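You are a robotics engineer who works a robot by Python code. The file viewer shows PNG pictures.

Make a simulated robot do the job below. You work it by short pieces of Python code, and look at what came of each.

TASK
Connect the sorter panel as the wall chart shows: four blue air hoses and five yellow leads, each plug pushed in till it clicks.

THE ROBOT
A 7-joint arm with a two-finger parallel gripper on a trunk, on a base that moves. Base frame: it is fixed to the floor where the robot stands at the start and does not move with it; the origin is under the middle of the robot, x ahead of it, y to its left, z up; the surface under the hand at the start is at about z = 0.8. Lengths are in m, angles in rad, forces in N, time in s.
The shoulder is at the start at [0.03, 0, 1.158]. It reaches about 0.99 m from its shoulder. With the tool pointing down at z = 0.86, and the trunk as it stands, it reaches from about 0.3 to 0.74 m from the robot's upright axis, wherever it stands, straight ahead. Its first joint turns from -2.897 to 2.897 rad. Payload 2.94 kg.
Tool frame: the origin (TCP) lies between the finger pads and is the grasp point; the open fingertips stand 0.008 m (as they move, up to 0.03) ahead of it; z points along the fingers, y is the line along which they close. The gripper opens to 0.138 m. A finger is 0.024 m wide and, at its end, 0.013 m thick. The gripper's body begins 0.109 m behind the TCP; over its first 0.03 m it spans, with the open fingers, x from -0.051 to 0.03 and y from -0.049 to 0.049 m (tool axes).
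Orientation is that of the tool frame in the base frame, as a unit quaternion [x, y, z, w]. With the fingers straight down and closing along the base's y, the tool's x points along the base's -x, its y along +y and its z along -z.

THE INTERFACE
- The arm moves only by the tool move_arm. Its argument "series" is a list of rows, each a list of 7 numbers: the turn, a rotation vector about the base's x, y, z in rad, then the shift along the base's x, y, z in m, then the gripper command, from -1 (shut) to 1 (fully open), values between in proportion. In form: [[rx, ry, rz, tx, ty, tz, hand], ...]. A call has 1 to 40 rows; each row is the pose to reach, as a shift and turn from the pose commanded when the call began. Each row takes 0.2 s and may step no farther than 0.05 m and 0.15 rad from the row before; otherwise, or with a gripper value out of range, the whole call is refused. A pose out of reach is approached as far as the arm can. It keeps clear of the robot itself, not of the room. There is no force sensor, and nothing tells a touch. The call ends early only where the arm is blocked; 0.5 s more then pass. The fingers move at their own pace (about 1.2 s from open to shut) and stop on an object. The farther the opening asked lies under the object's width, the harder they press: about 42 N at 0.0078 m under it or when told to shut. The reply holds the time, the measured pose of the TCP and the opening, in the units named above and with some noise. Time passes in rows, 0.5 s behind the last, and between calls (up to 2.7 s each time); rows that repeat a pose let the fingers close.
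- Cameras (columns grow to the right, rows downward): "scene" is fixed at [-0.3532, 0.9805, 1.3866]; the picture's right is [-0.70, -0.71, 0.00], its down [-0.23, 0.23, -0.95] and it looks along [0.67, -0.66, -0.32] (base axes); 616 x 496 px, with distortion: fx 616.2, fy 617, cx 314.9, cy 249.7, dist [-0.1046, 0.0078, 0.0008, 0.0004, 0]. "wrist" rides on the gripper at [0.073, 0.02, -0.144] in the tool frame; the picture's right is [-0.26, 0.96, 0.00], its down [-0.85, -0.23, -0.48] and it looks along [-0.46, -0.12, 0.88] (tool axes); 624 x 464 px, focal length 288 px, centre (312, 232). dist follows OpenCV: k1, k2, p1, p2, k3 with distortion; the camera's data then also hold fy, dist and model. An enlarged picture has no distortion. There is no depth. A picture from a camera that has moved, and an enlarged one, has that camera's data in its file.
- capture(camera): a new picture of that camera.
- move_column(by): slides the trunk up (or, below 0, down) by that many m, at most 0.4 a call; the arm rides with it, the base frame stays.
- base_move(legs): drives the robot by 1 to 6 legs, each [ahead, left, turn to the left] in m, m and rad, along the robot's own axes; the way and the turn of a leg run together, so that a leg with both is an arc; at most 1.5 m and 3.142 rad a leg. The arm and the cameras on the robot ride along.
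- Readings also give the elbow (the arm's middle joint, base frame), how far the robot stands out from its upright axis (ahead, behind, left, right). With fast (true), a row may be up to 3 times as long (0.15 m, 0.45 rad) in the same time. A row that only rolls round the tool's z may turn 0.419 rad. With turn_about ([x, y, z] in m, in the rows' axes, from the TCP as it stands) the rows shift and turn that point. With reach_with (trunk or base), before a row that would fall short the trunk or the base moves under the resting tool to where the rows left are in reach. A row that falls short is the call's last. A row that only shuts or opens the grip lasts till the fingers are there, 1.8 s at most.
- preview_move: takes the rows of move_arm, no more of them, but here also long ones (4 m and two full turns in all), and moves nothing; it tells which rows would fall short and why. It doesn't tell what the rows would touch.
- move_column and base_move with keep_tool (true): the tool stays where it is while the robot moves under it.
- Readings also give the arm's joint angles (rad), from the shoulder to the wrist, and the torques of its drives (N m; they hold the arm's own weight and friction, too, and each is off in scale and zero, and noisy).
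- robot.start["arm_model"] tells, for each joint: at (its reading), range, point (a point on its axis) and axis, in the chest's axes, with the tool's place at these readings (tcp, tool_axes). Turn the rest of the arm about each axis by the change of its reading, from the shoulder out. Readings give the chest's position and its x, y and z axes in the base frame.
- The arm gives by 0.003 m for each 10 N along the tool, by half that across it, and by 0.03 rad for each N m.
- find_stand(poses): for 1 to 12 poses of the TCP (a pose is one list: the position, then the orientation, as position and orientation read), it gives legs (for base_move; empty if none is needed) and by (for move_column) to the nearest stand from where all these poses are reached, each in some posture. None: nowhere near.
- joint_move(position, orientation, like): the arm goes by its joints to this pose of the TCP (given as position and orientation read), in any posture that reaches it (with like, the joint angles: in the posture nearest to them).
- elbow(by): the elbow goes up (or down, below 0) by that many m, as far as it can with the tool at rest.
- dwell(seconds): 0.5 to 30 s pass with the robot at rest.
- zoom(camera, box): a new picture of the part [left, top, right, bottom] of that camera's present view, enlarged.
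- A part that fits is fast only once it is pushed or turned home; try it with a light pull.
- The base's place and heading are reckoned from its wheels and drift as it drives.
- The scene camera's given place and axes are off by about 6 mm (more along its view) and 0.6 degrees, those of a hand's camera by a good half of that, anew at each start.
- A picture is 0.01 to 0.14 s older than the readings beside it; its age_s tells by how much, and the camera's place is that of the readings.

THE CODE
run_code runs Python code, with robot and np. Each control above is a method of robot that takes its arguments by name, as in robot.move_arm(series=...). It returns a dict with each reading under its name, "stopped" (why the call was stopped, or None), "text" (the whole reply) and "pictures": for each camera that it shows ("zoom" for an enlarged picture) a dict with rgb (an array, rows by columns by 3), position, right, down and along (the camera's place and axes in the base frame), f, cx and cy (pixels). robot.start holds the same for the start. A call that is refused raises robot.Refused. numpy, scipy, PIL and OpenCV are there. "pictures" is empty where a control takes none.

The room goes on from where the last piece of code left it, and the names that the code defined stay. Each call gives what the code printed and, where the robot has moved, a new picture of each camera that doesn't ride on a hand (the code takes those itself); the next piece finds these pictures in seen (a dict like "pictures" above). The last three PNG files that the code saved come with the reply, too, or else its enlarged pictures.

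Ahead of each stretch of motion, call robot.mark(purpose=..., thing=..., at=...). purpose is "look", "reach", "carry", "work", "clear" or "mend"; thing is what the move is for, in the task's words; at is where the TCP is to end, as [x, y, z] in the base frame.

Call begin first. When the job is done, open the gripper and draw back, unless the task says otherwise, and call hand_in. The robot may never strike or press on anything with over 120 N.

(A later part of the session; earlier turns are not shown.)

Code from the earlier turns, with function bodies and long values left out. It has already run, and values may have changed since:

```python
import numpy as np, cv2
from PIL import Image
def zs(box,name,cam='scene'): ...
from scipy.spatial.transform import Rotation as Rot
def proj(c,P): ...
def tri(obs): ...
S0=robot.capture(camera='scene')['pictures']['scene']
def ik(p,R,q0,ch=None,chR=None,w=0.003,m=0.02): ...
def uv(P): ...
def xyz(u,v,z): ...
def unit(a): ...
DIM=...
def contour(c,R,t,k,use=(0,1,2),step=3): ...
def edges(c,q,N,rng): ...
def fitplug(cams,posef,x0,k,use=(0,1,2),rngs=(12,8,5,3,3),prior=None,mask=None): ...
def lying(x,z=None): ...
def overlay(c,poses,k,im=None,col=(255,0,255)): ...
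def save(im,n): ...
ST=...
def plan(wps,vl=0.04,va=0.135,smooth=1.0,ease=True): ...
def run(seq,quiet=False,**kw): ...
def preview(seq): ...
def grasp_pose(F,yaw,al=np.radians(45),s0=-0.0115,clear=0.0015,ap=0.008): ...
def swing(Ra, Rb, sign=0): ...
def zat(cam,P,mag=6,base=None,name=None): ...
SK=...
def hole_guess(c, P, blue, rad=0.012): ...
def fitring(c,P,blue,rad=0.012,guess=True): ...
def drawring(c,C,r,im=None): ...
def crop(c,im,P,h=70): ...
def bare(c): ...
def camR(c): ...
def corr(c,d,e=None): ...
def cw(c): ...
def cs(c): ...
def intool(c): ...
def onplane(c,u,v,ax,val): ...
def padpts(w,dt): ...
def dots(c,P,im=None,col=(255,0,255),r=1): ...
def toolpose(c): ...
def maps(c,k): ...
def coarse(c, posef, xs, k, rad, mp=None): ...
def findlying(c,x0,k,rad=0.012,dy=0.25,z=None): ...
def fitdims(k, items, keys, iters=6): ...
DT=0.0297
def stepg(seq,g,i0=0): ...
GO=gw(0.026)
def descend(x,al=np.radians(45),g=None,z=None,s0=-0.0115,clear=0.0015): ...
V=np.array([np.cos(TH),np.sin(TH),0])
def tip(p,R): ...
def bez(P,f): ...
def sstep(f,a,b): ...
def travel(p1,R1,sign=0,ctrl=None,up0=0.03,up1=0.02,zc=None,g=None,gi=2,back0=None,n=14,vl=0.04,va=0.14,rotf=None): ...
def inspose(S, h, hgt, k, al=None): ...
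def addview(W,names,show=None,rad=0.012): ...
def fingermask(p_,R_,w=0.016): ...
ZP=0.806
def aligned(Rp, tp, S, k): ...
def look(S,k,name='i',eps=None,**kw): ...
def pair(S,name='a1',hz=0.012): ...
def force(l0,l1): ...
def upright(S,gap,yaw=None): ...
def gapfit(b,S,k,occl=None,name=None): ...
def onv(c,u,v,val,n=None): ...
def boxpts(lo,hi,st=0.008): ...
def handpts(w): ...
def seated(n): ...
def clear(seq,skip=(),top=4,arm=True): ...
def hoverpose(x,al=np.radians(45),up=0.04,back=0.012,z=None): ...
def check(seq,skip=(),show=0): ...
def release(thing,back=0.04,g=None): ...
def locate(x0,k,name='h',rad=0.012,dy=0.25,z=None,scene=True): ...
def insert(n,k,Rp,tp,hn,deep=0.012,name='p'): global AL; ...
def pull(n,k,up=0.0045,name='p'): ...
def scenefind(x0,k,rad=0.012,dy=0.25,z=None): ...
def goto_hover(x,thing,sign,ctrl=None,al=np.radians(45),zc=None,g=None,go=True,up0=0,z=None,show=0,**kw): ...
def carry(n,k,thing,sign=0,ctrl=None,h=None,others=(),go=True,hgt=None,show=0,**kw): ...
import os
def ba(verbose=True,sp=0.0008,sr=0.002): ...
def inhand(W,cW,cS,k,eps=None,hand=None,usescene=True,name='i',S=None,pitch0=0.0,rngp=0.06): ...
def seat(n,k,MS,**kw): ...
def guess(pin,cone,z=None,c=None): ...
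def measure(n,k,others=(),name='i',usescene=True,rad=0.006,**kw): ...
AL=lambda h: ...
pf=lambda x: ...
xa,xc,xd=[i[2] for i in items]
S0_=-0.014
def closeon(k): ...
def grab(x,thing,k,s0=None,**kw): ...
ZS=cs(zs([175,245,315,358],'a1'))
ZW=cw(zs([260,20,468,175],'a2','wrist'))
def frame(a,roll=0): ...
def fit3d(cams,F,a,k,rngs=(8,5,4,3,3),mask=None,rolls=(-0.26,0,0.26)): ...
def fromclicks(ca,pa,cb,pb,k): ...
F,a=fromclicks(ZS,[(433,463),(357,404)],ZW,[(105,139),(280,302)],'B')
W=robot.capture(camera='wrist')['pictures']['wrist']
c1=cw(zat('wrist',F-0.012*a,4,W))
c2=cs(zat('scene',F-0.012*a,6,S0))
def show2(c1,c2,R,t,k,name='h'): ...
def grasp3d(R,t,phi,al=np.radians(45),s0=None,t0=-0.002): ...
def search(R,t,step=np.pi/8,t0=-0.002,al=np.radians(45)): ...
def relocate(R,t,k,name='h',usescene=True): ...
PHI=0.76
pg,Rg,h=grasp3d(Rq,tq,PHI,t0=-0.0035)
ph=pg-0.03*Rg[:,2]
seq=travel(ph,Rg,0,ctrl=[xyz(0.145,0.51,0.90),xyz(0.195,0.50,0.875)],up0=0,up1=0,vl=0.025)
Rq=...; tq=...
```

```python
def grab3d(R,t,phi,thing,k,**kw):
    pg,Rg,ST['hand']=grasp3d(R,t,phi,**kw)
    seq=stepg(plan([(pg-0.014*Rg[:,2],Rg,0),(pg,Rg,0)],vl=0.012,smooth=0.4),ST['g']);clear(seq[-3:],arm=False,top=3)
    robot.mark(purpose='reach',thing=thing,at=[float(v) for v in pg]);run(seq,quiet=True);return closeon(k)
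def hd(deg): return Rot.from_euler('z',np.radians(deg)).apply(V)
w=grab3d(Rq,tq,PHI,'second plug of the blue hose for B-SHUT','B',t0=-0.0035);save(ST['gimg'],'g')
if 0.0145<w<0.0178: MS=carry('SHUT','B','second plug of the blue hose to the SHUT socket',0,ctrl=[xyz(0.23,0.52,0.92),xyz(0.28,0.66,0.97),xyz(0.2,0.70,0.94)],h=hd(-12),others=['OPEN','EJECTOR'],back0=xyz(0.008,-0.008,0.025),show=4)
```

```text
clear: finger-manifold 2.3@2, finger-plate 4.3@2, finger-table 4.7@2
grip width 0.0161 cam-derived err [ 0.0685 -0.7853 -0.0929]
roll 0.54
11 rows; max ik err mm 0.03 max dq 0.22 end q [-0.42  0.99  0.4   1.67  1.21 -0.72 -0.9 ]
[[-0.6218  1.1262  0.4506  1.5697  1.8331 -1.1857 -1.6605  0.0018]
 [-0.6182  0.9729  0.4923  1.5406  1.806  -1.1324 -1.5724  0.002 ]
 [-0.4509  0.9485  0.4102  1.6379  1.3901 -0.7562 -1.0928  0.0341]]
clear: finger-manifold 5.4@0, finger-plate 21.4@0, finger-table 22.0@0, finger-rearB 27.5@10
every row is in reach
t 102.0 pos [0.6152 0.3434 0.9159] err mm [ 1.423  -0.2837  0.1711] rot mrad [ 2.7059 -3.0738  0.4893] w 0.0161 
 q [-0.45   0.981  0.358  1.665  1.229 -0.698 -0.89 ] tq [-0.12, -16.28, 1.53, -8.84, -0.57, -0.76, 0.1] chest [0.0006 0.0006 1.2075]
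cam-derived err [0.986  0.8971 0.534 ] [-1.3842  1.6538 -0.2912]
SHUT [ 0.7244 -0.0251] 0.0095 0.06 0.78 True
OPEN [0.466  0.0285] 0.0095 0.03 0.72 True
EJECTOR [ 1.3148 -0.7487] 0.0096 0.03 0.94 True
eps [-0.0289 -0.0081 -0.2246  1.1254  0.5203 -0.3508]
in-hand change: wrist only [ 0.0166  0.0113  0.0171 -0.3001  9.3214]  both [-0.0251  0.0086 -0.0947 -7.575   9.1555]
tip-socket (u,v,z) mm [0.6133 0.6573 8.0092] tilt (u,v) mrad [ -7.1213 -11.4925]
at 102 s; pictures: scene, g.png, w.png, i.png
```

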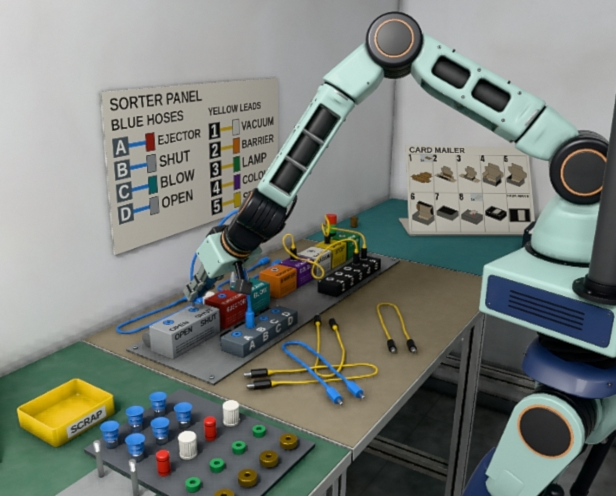

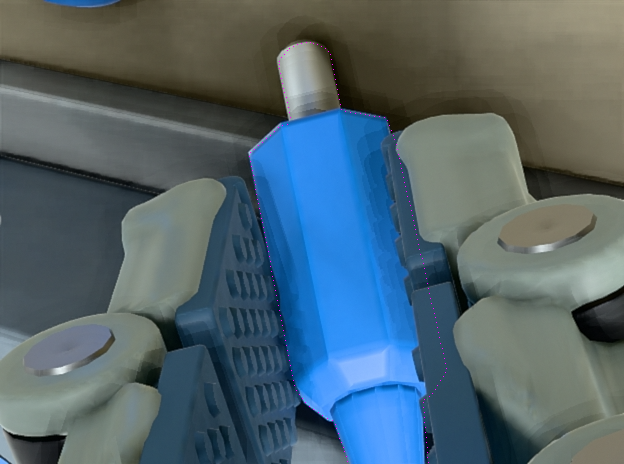

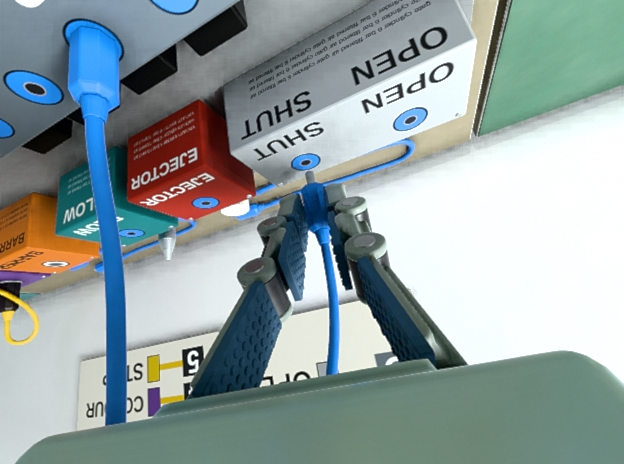

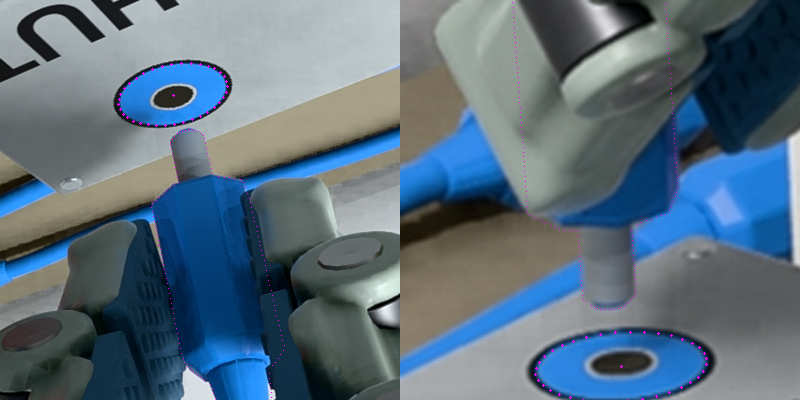

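```python
def seat(n,k,MS,**kw):
    d=insert(n,k,*MS,**kw)
    if d<0.003:
        pull(n,k);a=np.array(Image.open('p1.png'));b=np.array(Image.open('p2.png'));os.remove('p1.png');os.remove('p2.png');save(np.concatenate([a[30:330],b[30:330]],0),'p')
seat('SHUT','B',MS)
```

```text
cam-derived err [ 0.7548  0.8171 10.9647] [  2.1543 -22.06    -0.3891]
push force [ 1.471   7.9309 10.0526] tool above seat mm -1.0 w 0.0161
cam-derived err [-1.0572  1.2154 -4.1437] [-0.7233  3.4355  1.3429]
pull force [ 0.9434  3.8804 -5.5638] tool above seat mm 0.4
at 105 s; pictures: scene, p.png
```

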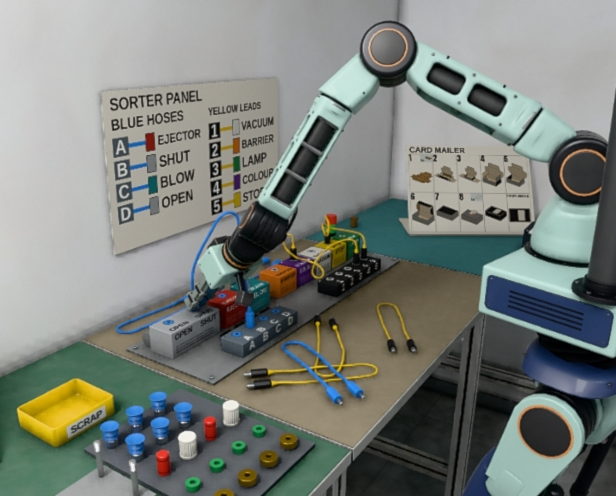

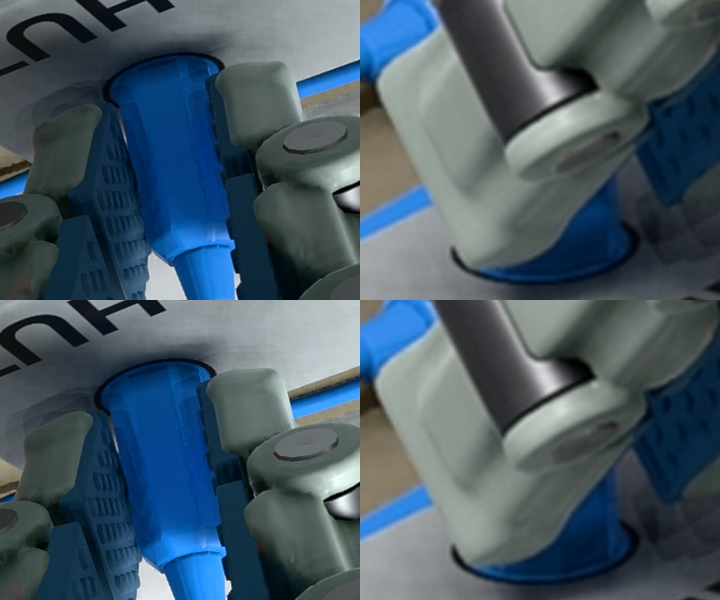

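```python
seated('SHUT');release('plug seated in the SHUT socket',back=0.05)
XH=scenefind(xc,'B',0.008,0.14)
ctrl=[xyz(0.225,0.55,1.02),xyz(0.24,0.38,1.0),xyz(0.24,0.35,0.9)]
if goto_hover(XH,'first plug of the blue hose for A-EJECTOR',0,ctrl,show=5): X=locate(XH,'B',rad=0.006,dy=0.14)
```

```text
scene [0.2656 0.3079 2.7696] [0.238  0.3297] 0.24 1.66
roll 0.55
15 rows; max ik err mm 0.03 max dq 0.20 end q [ 0.23  1.39  0.98  1.67  2.65 -1.07 -1.95]
[[-0.4522  0.8446  0.3962  1.835   1.2777 -0.7019 -0.8422  0.0084]
 [-0.0076  0.6198  0.8931  2.037   2.1776 -0.6137 -1.4882  0.0216]
 [ 0.2306  1.0408  1.0417  1.9678  2.5229 -0.7948 -1.7749  0.0094]]
clear: finger-table 41.5@14, finger-plugSHUT 48.4@0, finger-plugB 58.6@0, finger-rearB 60.2@0
every row is in reach
t 110.4 pos [0.3083 0.2906 0.8701] err mm [ 1.2675 -1.107   1.1136] rot mrad [-2.5359  4.8182  1.0037] w 0.0254 
 q [ 0.278  1.463  1.073  1.663  2.532 -1.133 -1.855] tq [0.81, -13.15, 7.45, -0.38, 0.85, -0.23, -0.04] chest [ 0.0006 -0.0007  1.2063]
cam-derived err [ 0.357   0.0106 -1.7622] [0.9477 7.1605 1.9177]
wrist [0.2625 0.3096 2.8156] 0.31 1.69
scene [0.2657 0.3078 2.7685] 0.25 1.67
at 110 s; pictures: scene, h.png
```

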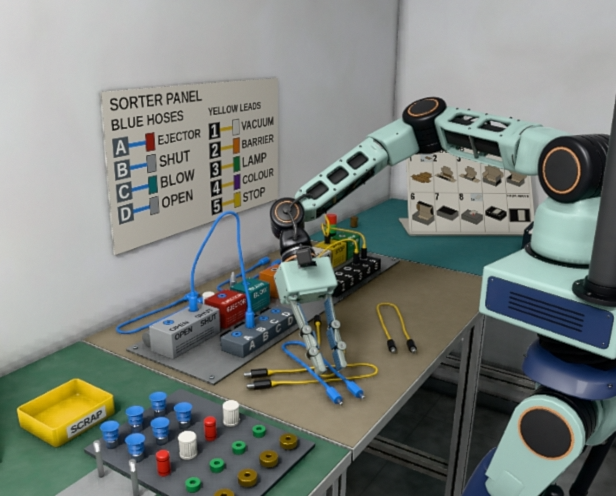

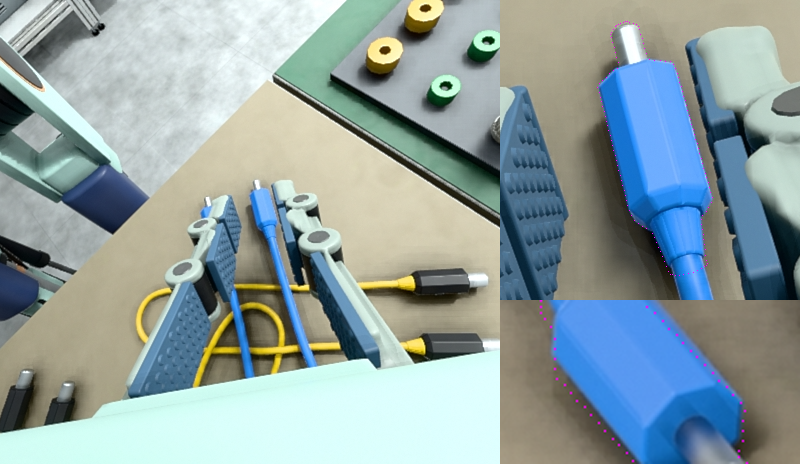

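```python
def lyingfit(X,k):
    a=np.array([np.cos(X[2]),np.sin(X[2]),0]);c1,c2=ST['c1'],ST['c2'];F=np.r_[X[:2],ZP]
    oc=fingermask(*toolpose(ST['W']),(ST['g']+1)/2*0.138);R0=frame(a);mask=lambda c,M,q:oc(c,M@R0.T+F)
    d=unit(F-c1['position']);best=None
    for dz in np.arange(-0.002,0.0061,0.0005):
        for pt in (-0.04,0,0.04,0.08,0.12,0.18):
            t=F+d*dz/d[2];R=R0@Rot.from_euler('y',pt).as_matrix();M,N,I=contour(c2,R,t,k,step=3);q=proj(c2,M@R.T+t);ee,w=edges(c2,q,N,2)
            sc=(w*np.exp(-0.5*((ee-q)**2).sum(1))).sum()
            if best is None or sc>best[0]: best=(sc,t,R)
    R,t=fit3d([c1,c2,c2],best[1],best[2][:,0],k,rngs=(4,3,3),mask=mask,rolls=(-0.15,0,0.15));show2(c1,c2,R,t,k);return R,t
def tablegrasp(R,t,s0=None,al=np.radians(45)):
    # closing axis level; fingertip corner kept above the table
    s0=S0_ if s0 is None else s0;R=frame(R[:,0])
    for t0 in np.arange(0.001,-0.005,-0.00025):
        pg,Rg,h=grasp3d(R,t,0,al,s0,t0)
        if min((tip(pg,Rg)+s*0.012*Rg[:,0])[2] for s in(-1,1))>0.7993 and t0<=-0.001: break
    return pg,Rg,h,t0
def grabT(R,t,thing,k,**kw):
    pg,Rg,ST['hand'],t0=tablegrasp(R,t,**kw);print('t0',t0)
    seq=stepg(plan([(pg+[0,0,0.018],Rg,0),(pg,Rg,0)],vl=0.015,va=0.1,smooth=0.4),ST['g']);clear(seq[-3:],arm=False,top=3)
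    robot.mark(purpose='reach',thing=thing,at=[float(v) for v in pg]);run(seq,quiet=True);return closeon(k)
Rq,tq=lyingfit(X,'B')
```

```text
roll -0.15 -> -0.00 res 0.33
  roll 0.00 -> -0.00 res 0.33
  roll 0.15 -> 0.00 res 0.34
F [0.24   0.3277 0.8067] axis [ 0.5249 -0.8483 -0.0703] roll -9.840608021816491e-05
at 110 s; pictures: h.png
```

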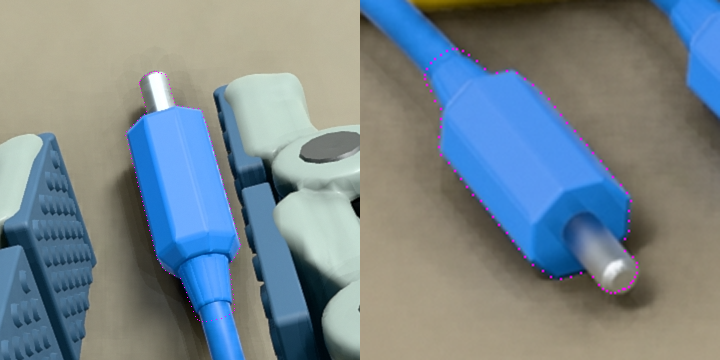

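```python
w=grabT(Rq,tq,'first plug of the blue hose for A-EJECTOR','B')
if 0.0145<w<0.0178: MS=carry('A','B','first plug of the blue hose to socket A',0,ctrl=[xyz(0.23,0.36,0.93),xyz(0.21,0.52,0.95),xyz(0.188,0.585,0.91)],h=hd(-15),others=['C','D'],show=4)
```

```text
t0 -0.001
clear: finger-table 2.8@2, body-table 90.5@2, body-manifold 99.0@2
grip width 0.0156 cam-derived err [-0.4866  0.8506 -1.1692]
roll -0.40
15 rows; max ik err mm 0.03 max dq 0.20 end q [-0.29  1.04  0.66  1.97  1.04 -1.07 -0.67]
[[ 0.221   1.449   1.0408  1.7069  2.4482 -1.0501 -1.8189  0.0034]
 [ 0.2176  1.0776  1.1259  1.8823  2.2941 -0.9242 -1.6486  0.0061]
 [ 0.0309  0.8822  0.9383  1.9071  1.8572 -0.7723 -1.3661  0.0193]
 [-0.2426  0.9739  0.7031  1.9806  1.1359 -0.9938 -0.7508  0.0181]]
clear: finger-plugB 13.7@14, finger-table 18.3@0, finger-manifold 27.6@14, finger-rearB 58.9@14
every row is in reach
t 115.9 pos [0.511  0.3172 0.8903] err mm [ 1.032   0.3296 -0.3955] rot mrad [ 1.7858 -0.5176  2.6979] w 0.0156 
 q [-0.358  0.998  0.572  1.972  1.061 -1.005 -0.627] tq [0.26, -14.22, 3.55, -5.43, -0.52, -0.77, -0.05] chest [-0.001   0.0001  1.2061]
cam-derived err [ 0.1314  1.3391 -0.051 ] [-0.1902  0.362   4.6092]
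A [1.1738 0.378 ] 0.0097 0.03 0.83 True
C [ 1.6388 -0.1129] 0.0097 0.03 0.85 True
D [ 1.8068 -0.3273] 0.0097 0.07 0.77 True
eps [-0.2466 -0.2052 -0.2891  0.7521  0.6753 -1.2438]
in-hand change: wrist only [ 1.0934 -0.0847  0.02   -0.2753 -0.7511]  both [ 0.582  -0.2101  1.0079 -2.0844 -1.4794]
tip-socket (u,v,z) mm [ 0.4307 -0.1887  6.9362] tilt (u,v) mrad [ 2.7498 -2.5153]
at 116 s; pictures: scene, w.png, i.png
```

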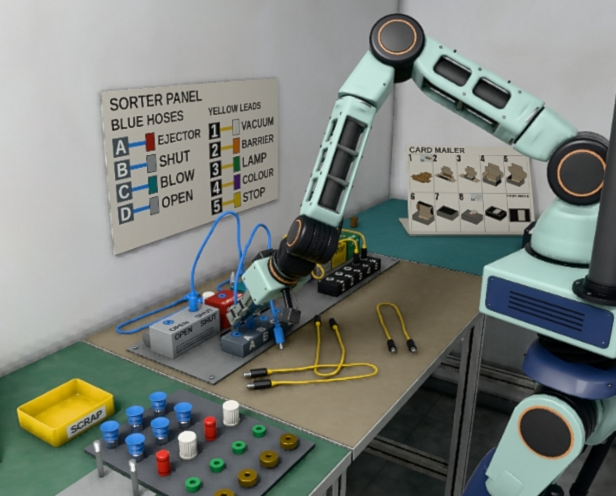

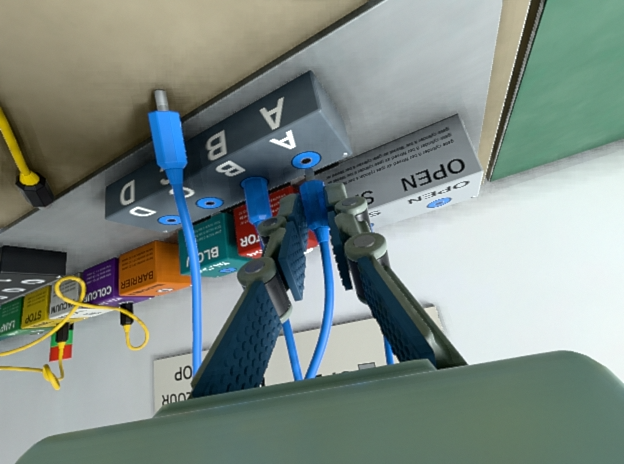

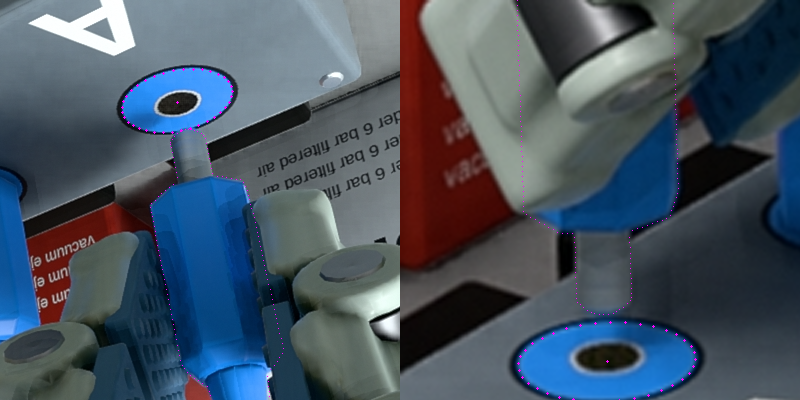

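```python
seat('A','B',MS)
```

```text
cam-derived err [-0.2054 -1.0815 10.6631] [  0.0669 -21.5431  -2.1176]
push force [-0.5505  0.6242 14.463 ] tool above seat mm -1.3 w 0.0156
cam-derived err [-1.0438  2.3667 -5.7408] [ 0.7767  8.9611 -0.5112]
pull force [-0.2849  1.6387 -7.4043] tool above seat mm -1.2
at 120 s; pictures: scene, p.png
```

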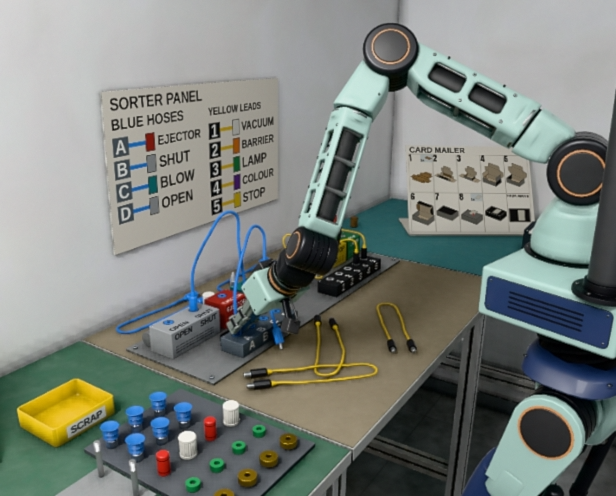

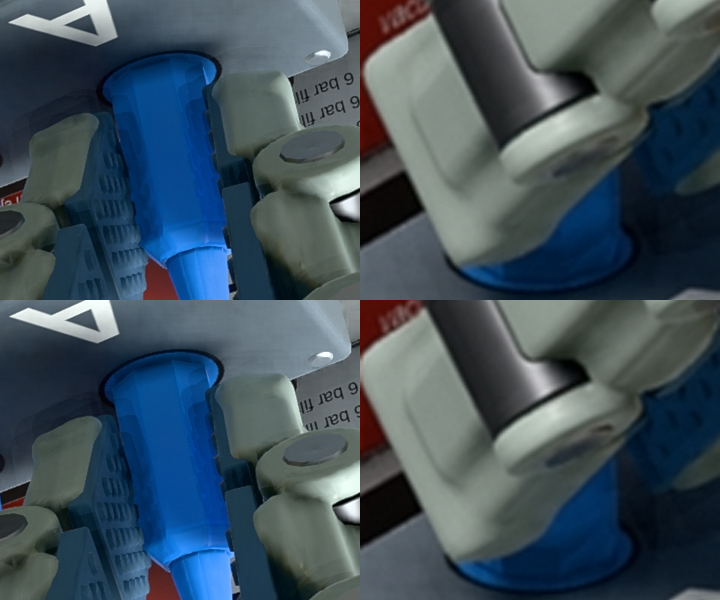

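```python
seated('A');release('plug seated in socket A',back=0.06)
W=robot.capture(camera='wrist')['pictures']['wrist'];save(W['rgb'],'w')
ZS=cs(zs([215,260,335,357],'a1'))
```

```text
at 121 s; pictures: scene, w.png, a1.png
```

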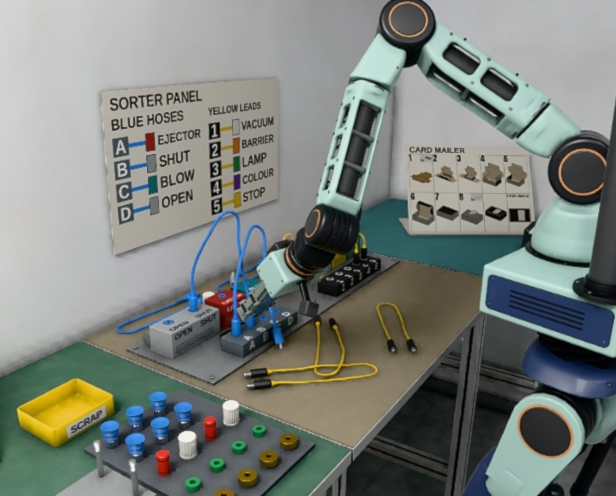

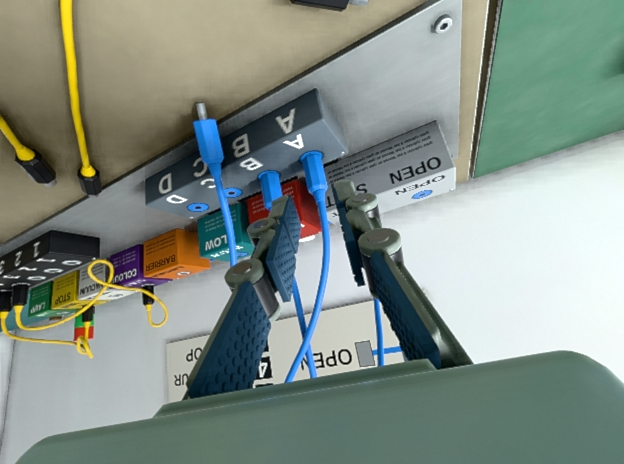

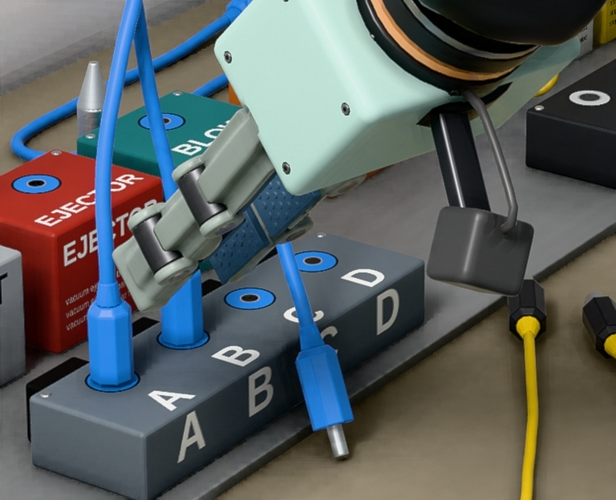

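```python
def find3d(ca,pa,pw,k):
    W=robot.capture(camera='wrist')['pictures']['wrist']
    F,a=fromclicks(ca,pa,cw(W),pw,k);c1=cw(zat('wrist',F-0.012*a,4,W));c2=cs(zat('scene',F-0.012*a,6,S0))
    R,t=fit3d([c1,c2,c2],F,a,k);show2(c1,c2,R,t,k);return R,t
Rq,tq=find3d(ZS,[(341,457),(309,329)],[(200,104),(217,174)],'B')
search(Rq,tq,np.pi/4)
```

```text
tip [0.1337 0.5194 0.8005] cone [0.1245 0.5409 0.8464] len 0.0516 err 0.0001 0.0005
  roll -0.26 -> -0.18 res 0.56
  roll 0.00 -> 0.22 res 0.57
  roll 0.26 -> 0.35 res 0.23
F [0.1318 0.5241 0.812 ] axis [ 0.2401 -0.4796 -0.844 ] roll 0.3485281682808882
phi -2.36 z [ 0.85 -0.31 -0.42] x [-0.51 -0.37 -0.78] q [ 0.21  1.56  0.5   0.97  0.38  1.39 -1.83] e 0.3 clear: finger-manifold -16.4@1, finger-plate -0.3@0, finger-table 3.7@0
phi -1.57 z [ 0.7   0.12 -0.71] x [-0.36 -0.8  -0.49] q [ 0.41  1.18  0.6   1.78  0.51  0.46 -1.42] e 0.1 clear: finger-manifold -4.4@0, finger-plate 3.9@0, finger-table 6.9@0
phi -0.79 z [ 0.23  0.28 -0.93] x [ 0.11 -0.96 -0.26] q [-0.11  0.85  0.33  2.03  0.95 -0.03 -0.82] e 0.1 clear: finger-manifold 9.5@0, finger-table 17.0@0, finger-plate 18.3@0
phi 0.00 z [-0.27  0.08 -0.96] x [ 0.61 -0.76 -0.23] q [-0.06  1.2   0.89  1.65  1.79 -1.14 -1.15] e 0.1 clear: finger-manifold -4.6@0, finger-plate 16.0@0, finger-table 20.0@0
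phi 0.79 z [-0.51 -0.37 -0.78] x [ 0.85 -0.31 -0.42] q [-0.4   1.61  0.98  0.66  1.9  -1.86 -1.04] e 0.3 clear: finger-manifold -11.8@0, finger-plugA -7.7@0, finger-plugB -1.5@1
phi 1.57 z [-0.36 -0.8  -0.49] x [ 0.7   0.12 -0.71] q [-0.52  1.65  0.2   0.37  2.84 -1.99 -0.7 ] e 88.3 clear: body-rearB -27.1@0, finger-manifold -16.4@0, finger-plugB -8.1@0
at 121 s; pictures: h.png
```

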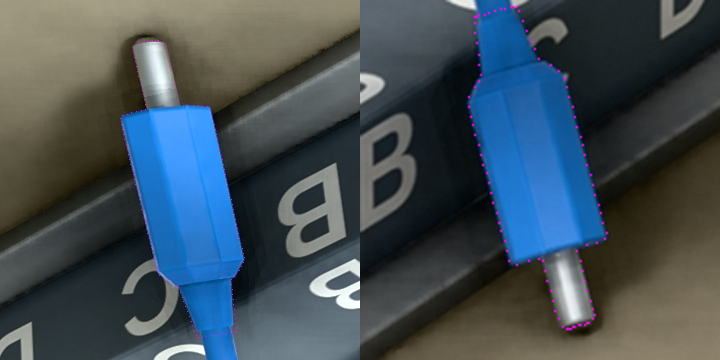

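```python
def hover3d(R,t,phi,thing,k,ctrl,sign=0,back=0.03,**kw):
    pg,Rg,h=grasp3d(R,t,phi,**kw);ph=pg-back*Rg[:,2]
    seq=travel(ph,Rg,sign,ctrl=ctrl,up0=0,up1=0,vl=0.03)
    if check(seq):
        robot.mark(purpose='reach',thing=thing,at=[float(v) for v in pg]);run(seq)
        return relocate(R,t,k)
PHI=-0.785
Rq,tq=hover3d(Rq,tq,PHI,'second plug of the blue hose for A-EJECTOR','B',[xyz(0.2,0.49,0.92),xyz(0.11,0.48,0.90)])
```

```text
8 rows; max ik err mm 0.09 max dq 0.19 end q [-0.15  0.75  0.26  2.09  1.13  0.04 -0.97]
clear: finger-manifold 25.3@7, finger-table 45.0@7, finger-plugA 47.2@0, finger-plate 47.4@7
every row is in reach
t 123.2 pos [0.4735 0.2292 0.8818] err mm [ 1.6245 -0.7634  1.4348] rot mrad [ 2.1452 -2.3976  2.542 ] w 0.0256 
 q [-0.211  0.737  0.19   2.08   1.326  0.08  -1.141] tq [0.09, -13.31, 0.96, -6.16, -0.02, 0.14, 0.05] chest [0.0006 0.0002 1.2076]
cam-derived err [-0.1222  1.5715  0.2438]
shift mm [-1.634   1.3326 -0.4538] turn [ 0.0247 -0.0054 -0.0011] score 1.21
at 123 s; pictures: scene, w.png, h.png
```

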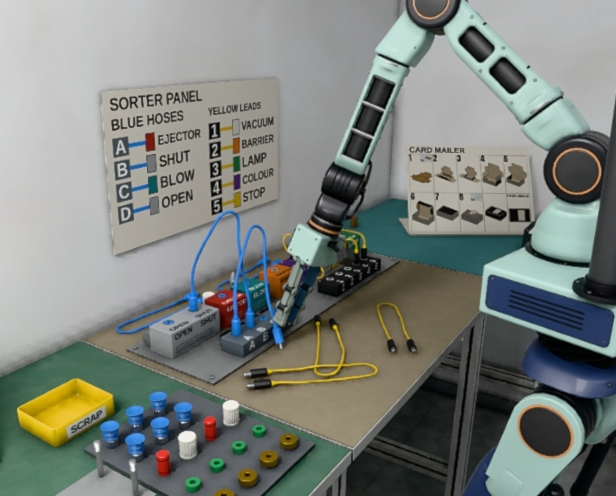

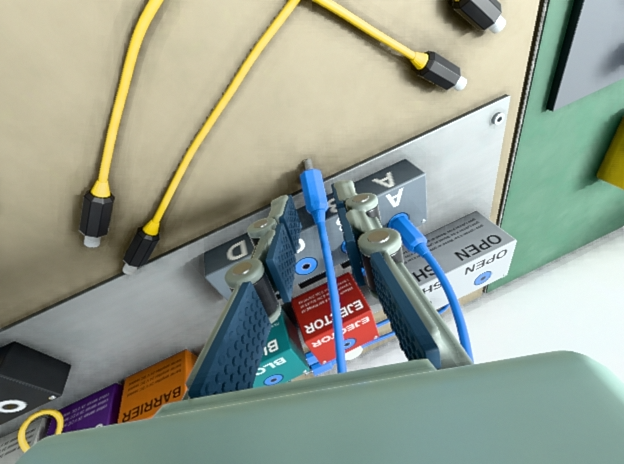

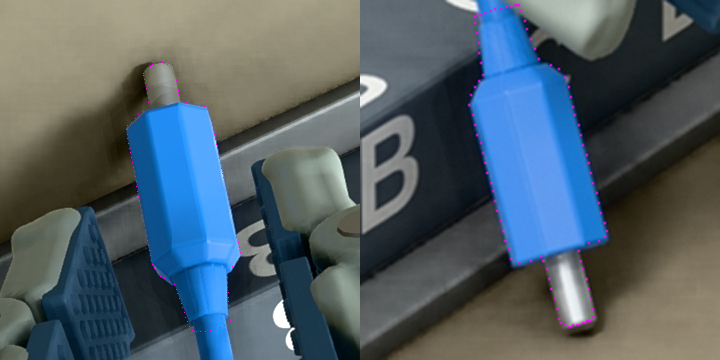

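```python
w=grab3d(Rq,tq,PHI,'second plug of the blue hose for A-EJECTOR','B')
if 0.0145<w<0.0178: MS=carry('EJECTOR','B','second plug of the blue hose to the EJECTOR socket',0,ctrl=[xyz(0.07,0.52,0.92),xyz(0.04,0.64,0.96),xyz(0.09,0.70,0.94)],h=hd(12),others=['BLOW'],back0=xyz(-0.004,-0.002,0.028))
```

```text
clear: finger-manifold 7.4@2, finger-table 16.9@2, finger-plate 17.9@2
grip width 0.0155 cam-derived err [ 0.4873  0.4907 -0.2658]
roll -0.37
11 rows; max ik err mm 0.05 max dq 0.18 end q [ 0.21  1.04  0.73  1.88  0.59 -0.52 -1.12]
clear: finger-manifold 10.9@0, finger-rearB 27.8@10, finger-table 32.1@0, finger-plate 32.6@0
every row is in reach
t 128.1 pos [0.6392 0.2483 0.9156] err mm [ 1.2546  0.4682 -0.3399] rot mrad [ 2.4735 -4.7322 -4.2413] w 0.0155 
 q [ 0.234  1.07   0.764  1.874  0.602 -0.545 -1.164] tq [0.1, -14.66, 5.63, -5.62, -0.47, -0.36, -0.02] chest [ 0.0003 -0.0004  1.2087]
cam-derived err [-0.1982  1.1587  0.9797] [-0.614  -5.7745 -3.3423]
EJECTOR [ 1.5781 -0.0108] 0.0096 0.03 0.94 True
BLOW [ 1.7993 -0.6081] 0.0096 0.04 0.88 True
eps [-0.2725  0.2112 -0.4954  0.1592  0.7258  0.2383]
in-hand change: wrist only [ 0.726  -0.0742  0.0057 -0.2339  0.8304]  both [ 0.7294 -0.1509  0.8625 10.8218 -0.6462]
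tip-socket (u,v,z) mm [0.1566 0.429  7.7242] tilt (u,v) mrad [ 1.2293 15.2623]
at 128 s; pictures: scene, w.png, i.png
```

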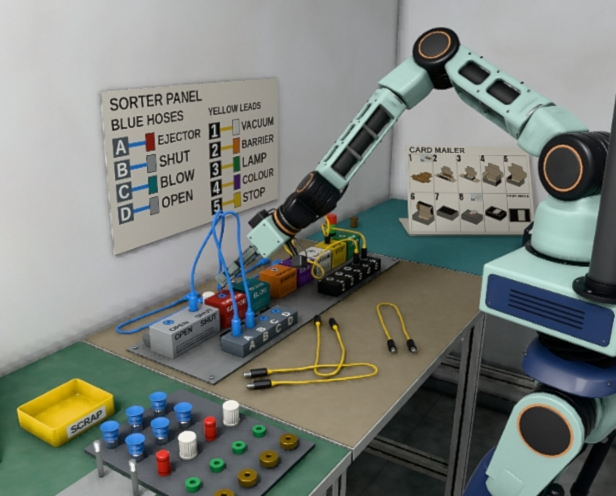

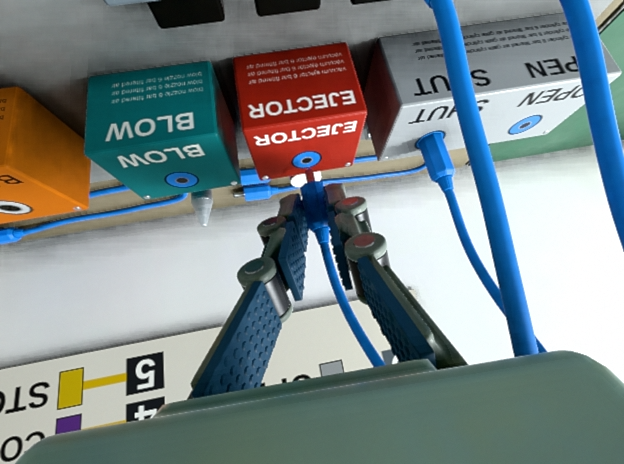

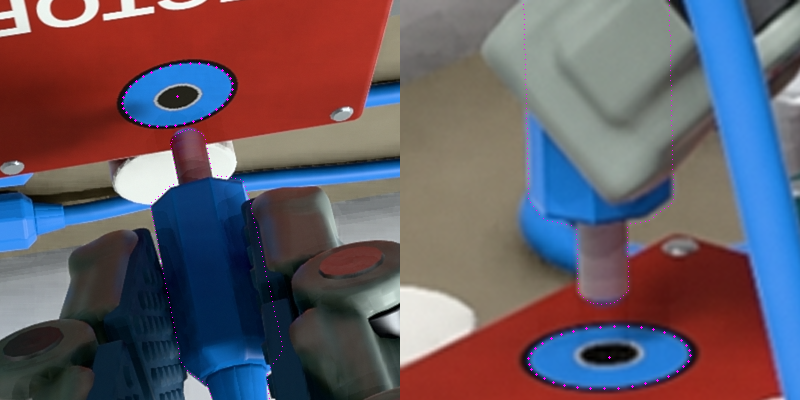

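```python
seat('EJECTOR','B',MS)
ZS=cs(zs([235,295,425,410],'a1'))
```

```text
cam-derived err [ 0.2657 -0.0946 11.677 ] [  7.7183 -22.5943  -4.5616]
push force [ 0.7352  4.3781 11.7054] tool above seat mm -0.3 w 0.0155
cam-derived err [ 0.3106  1.9627 -4.4738] [ 3.3072  0.6978 -3.6623]
pull force [-0.393  -0.0246 -4.3895] tool above seat mm 0.0
at 131 s; pictures: scene, p.png, a1.png
```

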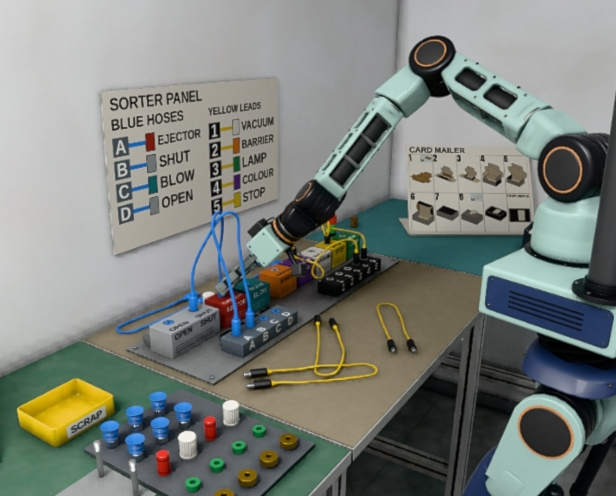

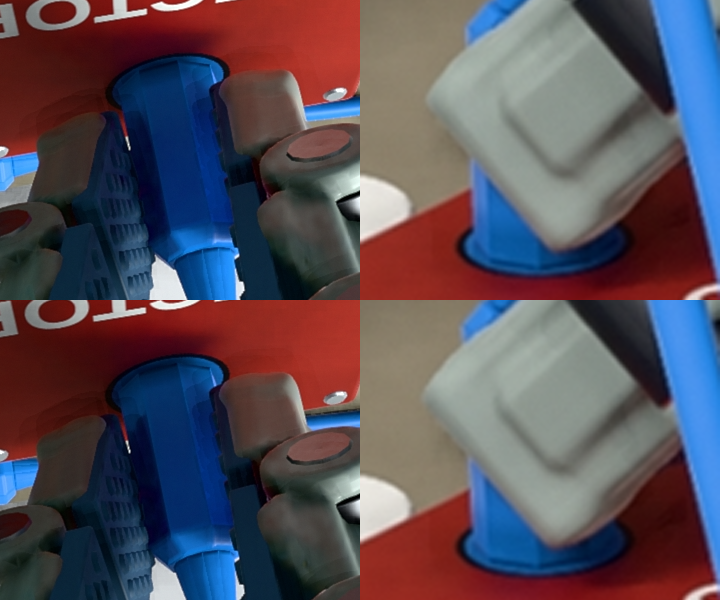

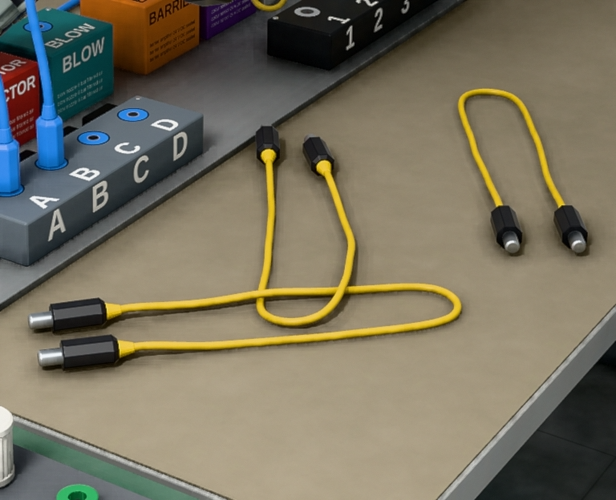

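```python
seated('EJECTOR');release('plug seated in the EJECTOR socket',back=0.05)
XH=scenefind([0.2862,0.0671,2.40],'Y',0.012,0.21)
ctrl=[xyz(0.06,0.57,1.03),xyz(0.0,0.38,1.02),xyz(-0.01,0.32,0.9)]
if goto_hover(XH,'first plug of the yellow lead for 1-VACUUM',0,ctrl,show=5): X=locate(XH,'Y',rad=0.008,dy=0.14)
```

```text
scene [0.2961 0.0586 2.4236] [-0.0116  0.3016] 0.84 1.26
roll 1.49
17 rows; max ik err mm 0.05 max dq 0.21 end q [ 0.18  0.97 -0.05  1.86  0.44  1.08  0.13]
[[ 0.3326  0.9288  0.8159  2.0397  0.6688 -0.4935 -1.1365  0.0076]
 [ 0.3374  0.4032  0.4413  2.233   0.8403  0.3658 -0.7552  0.0258]
 [ 0.3222  0.5305  0.1643  2.2128  0.5868  0.7595 -0.329   0.0095]
 [ 0.1843  0.9389 -0.0379  1.8946  0.4459  1.0533  0.1043  0.0083]]
clear: finger-table 41.5@16, finger-plugEJECTOR 47.4@0, finger-rearB 59.8@0, finger-plugB 62.9@0
every row is in reach
t 137.0 pos [0.3302 0.0295 0.8694] err mm [0.6185 0.1577 0.4136] rot mrad [-0.0598  6.1806  2.1579] w 0.0254 
 q [ 0.113  0.976 -0.119  1.857  0.497  1.11   0.089] tq [-0.09, -14.09, -0.95, -2.77, 0.06, 1.03, 0.04] chest [ 0.0001 -0.      1.2078]
cam-derived err [ 0.7196  0.9396 -0.7362] [3.3483 6.9047 2.3355]
wrist [0.287  0.0664 2.4137] 0.78 1.43
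scene [0.2964 0.0583 2.4132] 0.82 1.24
at 137 s; pictures: scene, h.png
```

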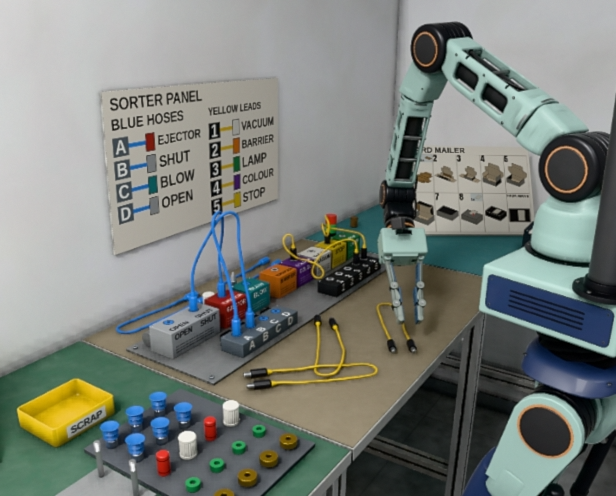

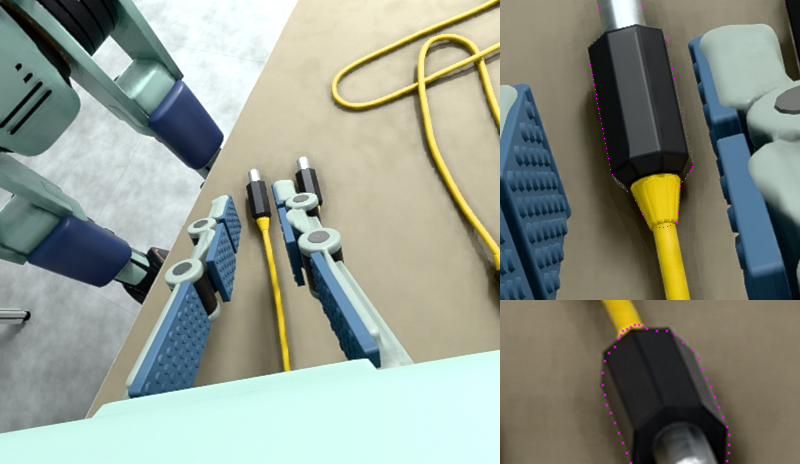

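```python
w=grab(X+[0,0,-0.01],'first plug of the yellow lead for 1-VACUUM','Y')
if 0.0145<w<0.0178: MS=carry('1','Y','first plug of the yellow lead to socket 1',0,ctrl=[xyz(-0.03,0.34,0.92),xyz(-0.15,0.5,0.94),xyz(-0.174,0.585,0.91)],others=['2','3'])
```

```text
clear: finger-table 1.5@2, body-table 79.8@2, body-black 151.5@2
grip width 0.016 cam-derived err [ 0.3529 -1.4131 -0.8268]
roll -1.28
17 rows; max ik err mm 0.05 max dq 0.21 end q [ 0.97  1.14  0.85  2.13  0.26 -0.51 -1.24]
clear: finger-table 16.4@0, finger-black 28.0@16, finger-plate 59.6@16, finger-rearY 65.7@16
every row is in reach
t 143.1 pos [ 0.5926 -0.0373  0.8923] err mm [0.9149 0.3774 1.1944] rot mrad [ 3.4481 -5.4836 -4.9891] w 0.016 
 q [ 1.045  1.232  0.948  2.133  0.38  -0.553 -1.447] tq [-0.03, -11.93, 7.11, -1.74, -0.54, -0.08, 0.05] chest [-0.0001 -0.      1.2076]
cam-derived err [-0.1042  0.9488  1.0633] [ 3.7978 -5.9046 -1.6209]
1 [ 1.3216 -0.6197] 0.0098 0.04 0.90 True
2 [ 1.3603 -0.8894] 0.0097 0.04 0.91 True
3 [ 1.3863 -1.1074] 0.0097 0.06 0.90 True
eps [-0.228   0.5108 -0.4161  0.0411  0.54    0.5771]
in-hand change: wrist only [ 0.6852 -0.0612  0.0168 -0.1609 -8.5045]  both [ -0.3736  -0.3346   0.8964 -39.3879  -5.5645]
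tip-socket (u,v,z) mm [ 1.2302 -0.9435  9.0164] tilt (u,v) mrad [  8.0919 -33.2673]
at 143 s; pictures: scene, w.png, i.png
```

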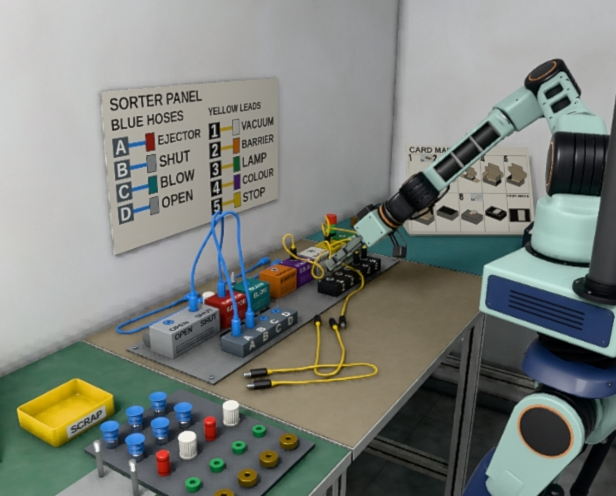

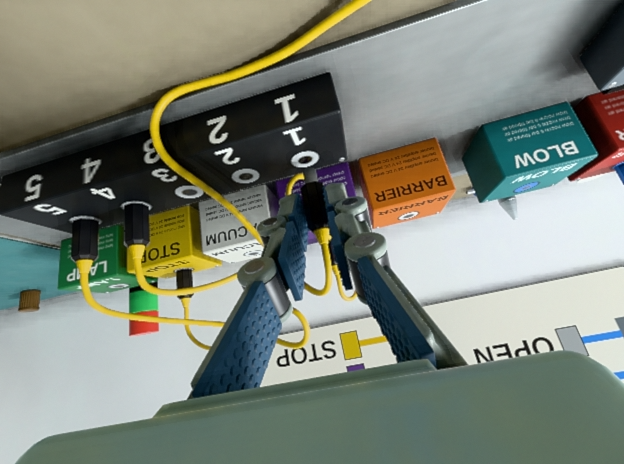

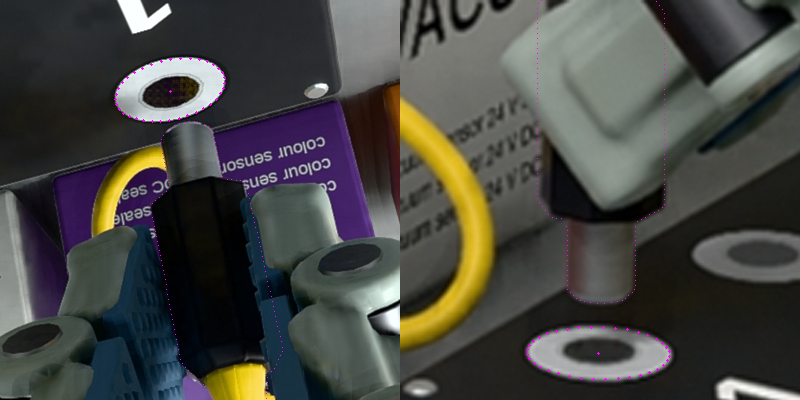

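```python
seat('1','Y',MS)
ZS=cs(zs([280,225,420,338],'a1'))
```

```text
cam-derived err [ 0.5889  0.3769 12.0426] [  0.5675 -21.2147   1.2015]
push force [ 1.0144  2.2475 17.7083] tool above seat mm 0.0 w 0.016
cam-derived err [ 0.8826  2.0237 -3.0972] [-0.5386  0.7306  0.0339]
pull force [ 0.3141  4.2335 -8.3026] tool above seat mm 1.4
at 147 s; pictures: scene, p.png, a1.png
```

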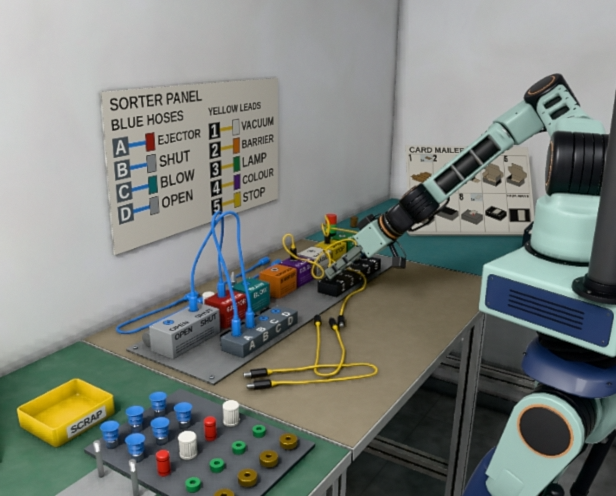

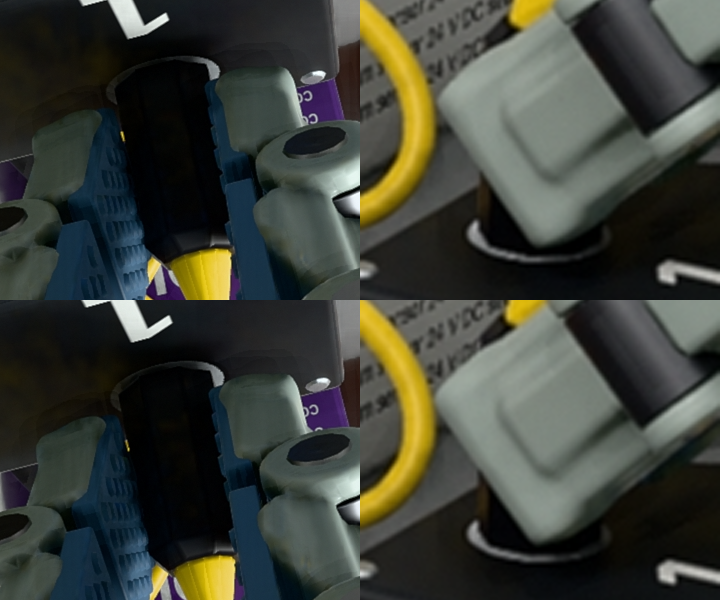

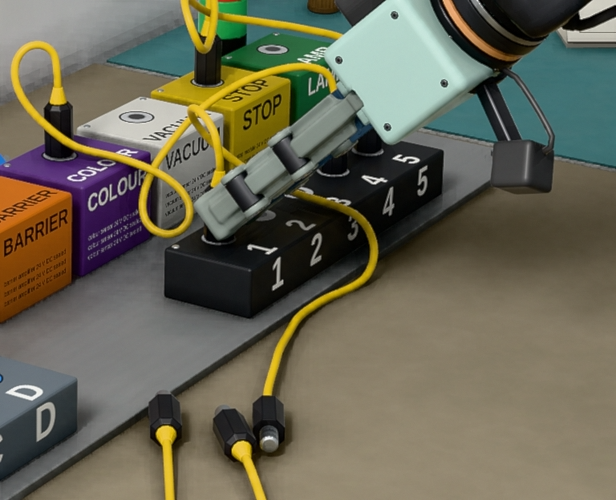

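```python
seated('1')
Xs=scenefind(guess((268,444),(269,392),c=ZS),'Y',0.006,0.21);c=ST['cs']
Xn=scenefind(guess((219,411),(246,458),c=ZS),'Y',0.006,0.21)
Xl=scenefind(guess((165,394),(167,444),c=ZS),'Y',0.006,0.21)
save(overlay(c,[lying(x,ZP) for x in(Xs,Xn,Xl)],'Y'),'a1')
R,t=lying(Xs,ZP)
for x in (Xn,Xl):
    R2,t2=lying(x,ZP);print([(R.T@(t2+s*R2[:,0]-t))[:2] for s in(0.013,0,-0.03)])
```

```text
scene [0.469  0.0812 2.3326] [-0.0297  0.475 ] 0.38 1.40
scene [ 0.4875  0.0906 -0.5833] [-0.0248  0.4953] 0.31 1.08
scene [ 0.522   0.1014 -0.7504] [-0.0224  0.5313] 0.51 1.43
[array([-0.0186, -0.0229]), array([-0.0059, -0.02  ]), array([ 0.0233, -0.0133])]
[array([-0.035 , -0.0531]), array([-0.022 , -0.0523]), array([ 0.008 , -0.0506])]
at 147 s; pictures: a1.png
```

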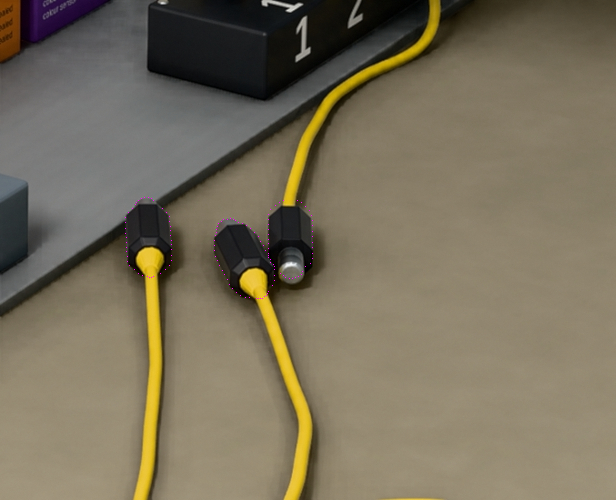

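```python
pg,Rg=grasp_pose(np.r_[Xs[:2],ZP],Xs[2],s0=S0_);clear([(pg,Rg,GO),(pg-0.02*np.array([np.cos(Xs[2]),np.sin(Xs[2]),0]),Rg,GO)],arm=False)
release('plug seated in socket 1',back=0.05)
ctrl=[xyz(-0.15,0.5,0.95),xyz(-0.06,0.48,0.93)]
if goto_hover(Xs,'second plug of the yellow lead for 1-VACUUM',0,ctrl,back=0.02): X=locate(Xs,'Y',rad=0.008,dy=0.14)
```

```text
clear: finger-table 1.5@0, body-plug1 2.5@1, finger-plate 9.5@1, finger-plug1 36.6@1
roll 1.38
16 rows; max ik err mm 0.06 max dq 0.21 end q [ 0.15  1.24 -0.02  1.15  0.46  1.44  0.42]
clear: finger-plug1 36.2@0, finger-table 41.5@15, body-plug1 42.5@15, finger-plate 42.7@15
every row is in reach
t 151.9 pos [0.5068 0.0431 0.8699] err mm [ 1.5623 -0.0635  0.9136] rot mrad [0.3818 4.5226 0.1624] w 0.0256 
 q [ 0.093  1.246 -0.115  1.138  0.546  1.48   0.384] tq [0.31, -17.48, -0.29, -6.96, 0.47, 0.98, -0.03] chest [-0.0008  0.0004  1.2083]
cam-derived err [-1.0354  0.6924 -0.2261] [1.427  5.9376 0.5094]
wrist [0.464  0.0852 2.3375] 0.33 1.37
scene [0.469  0.081  2.3309] 0.52 1.41
at 152 s; pictures: scene, h.png
```

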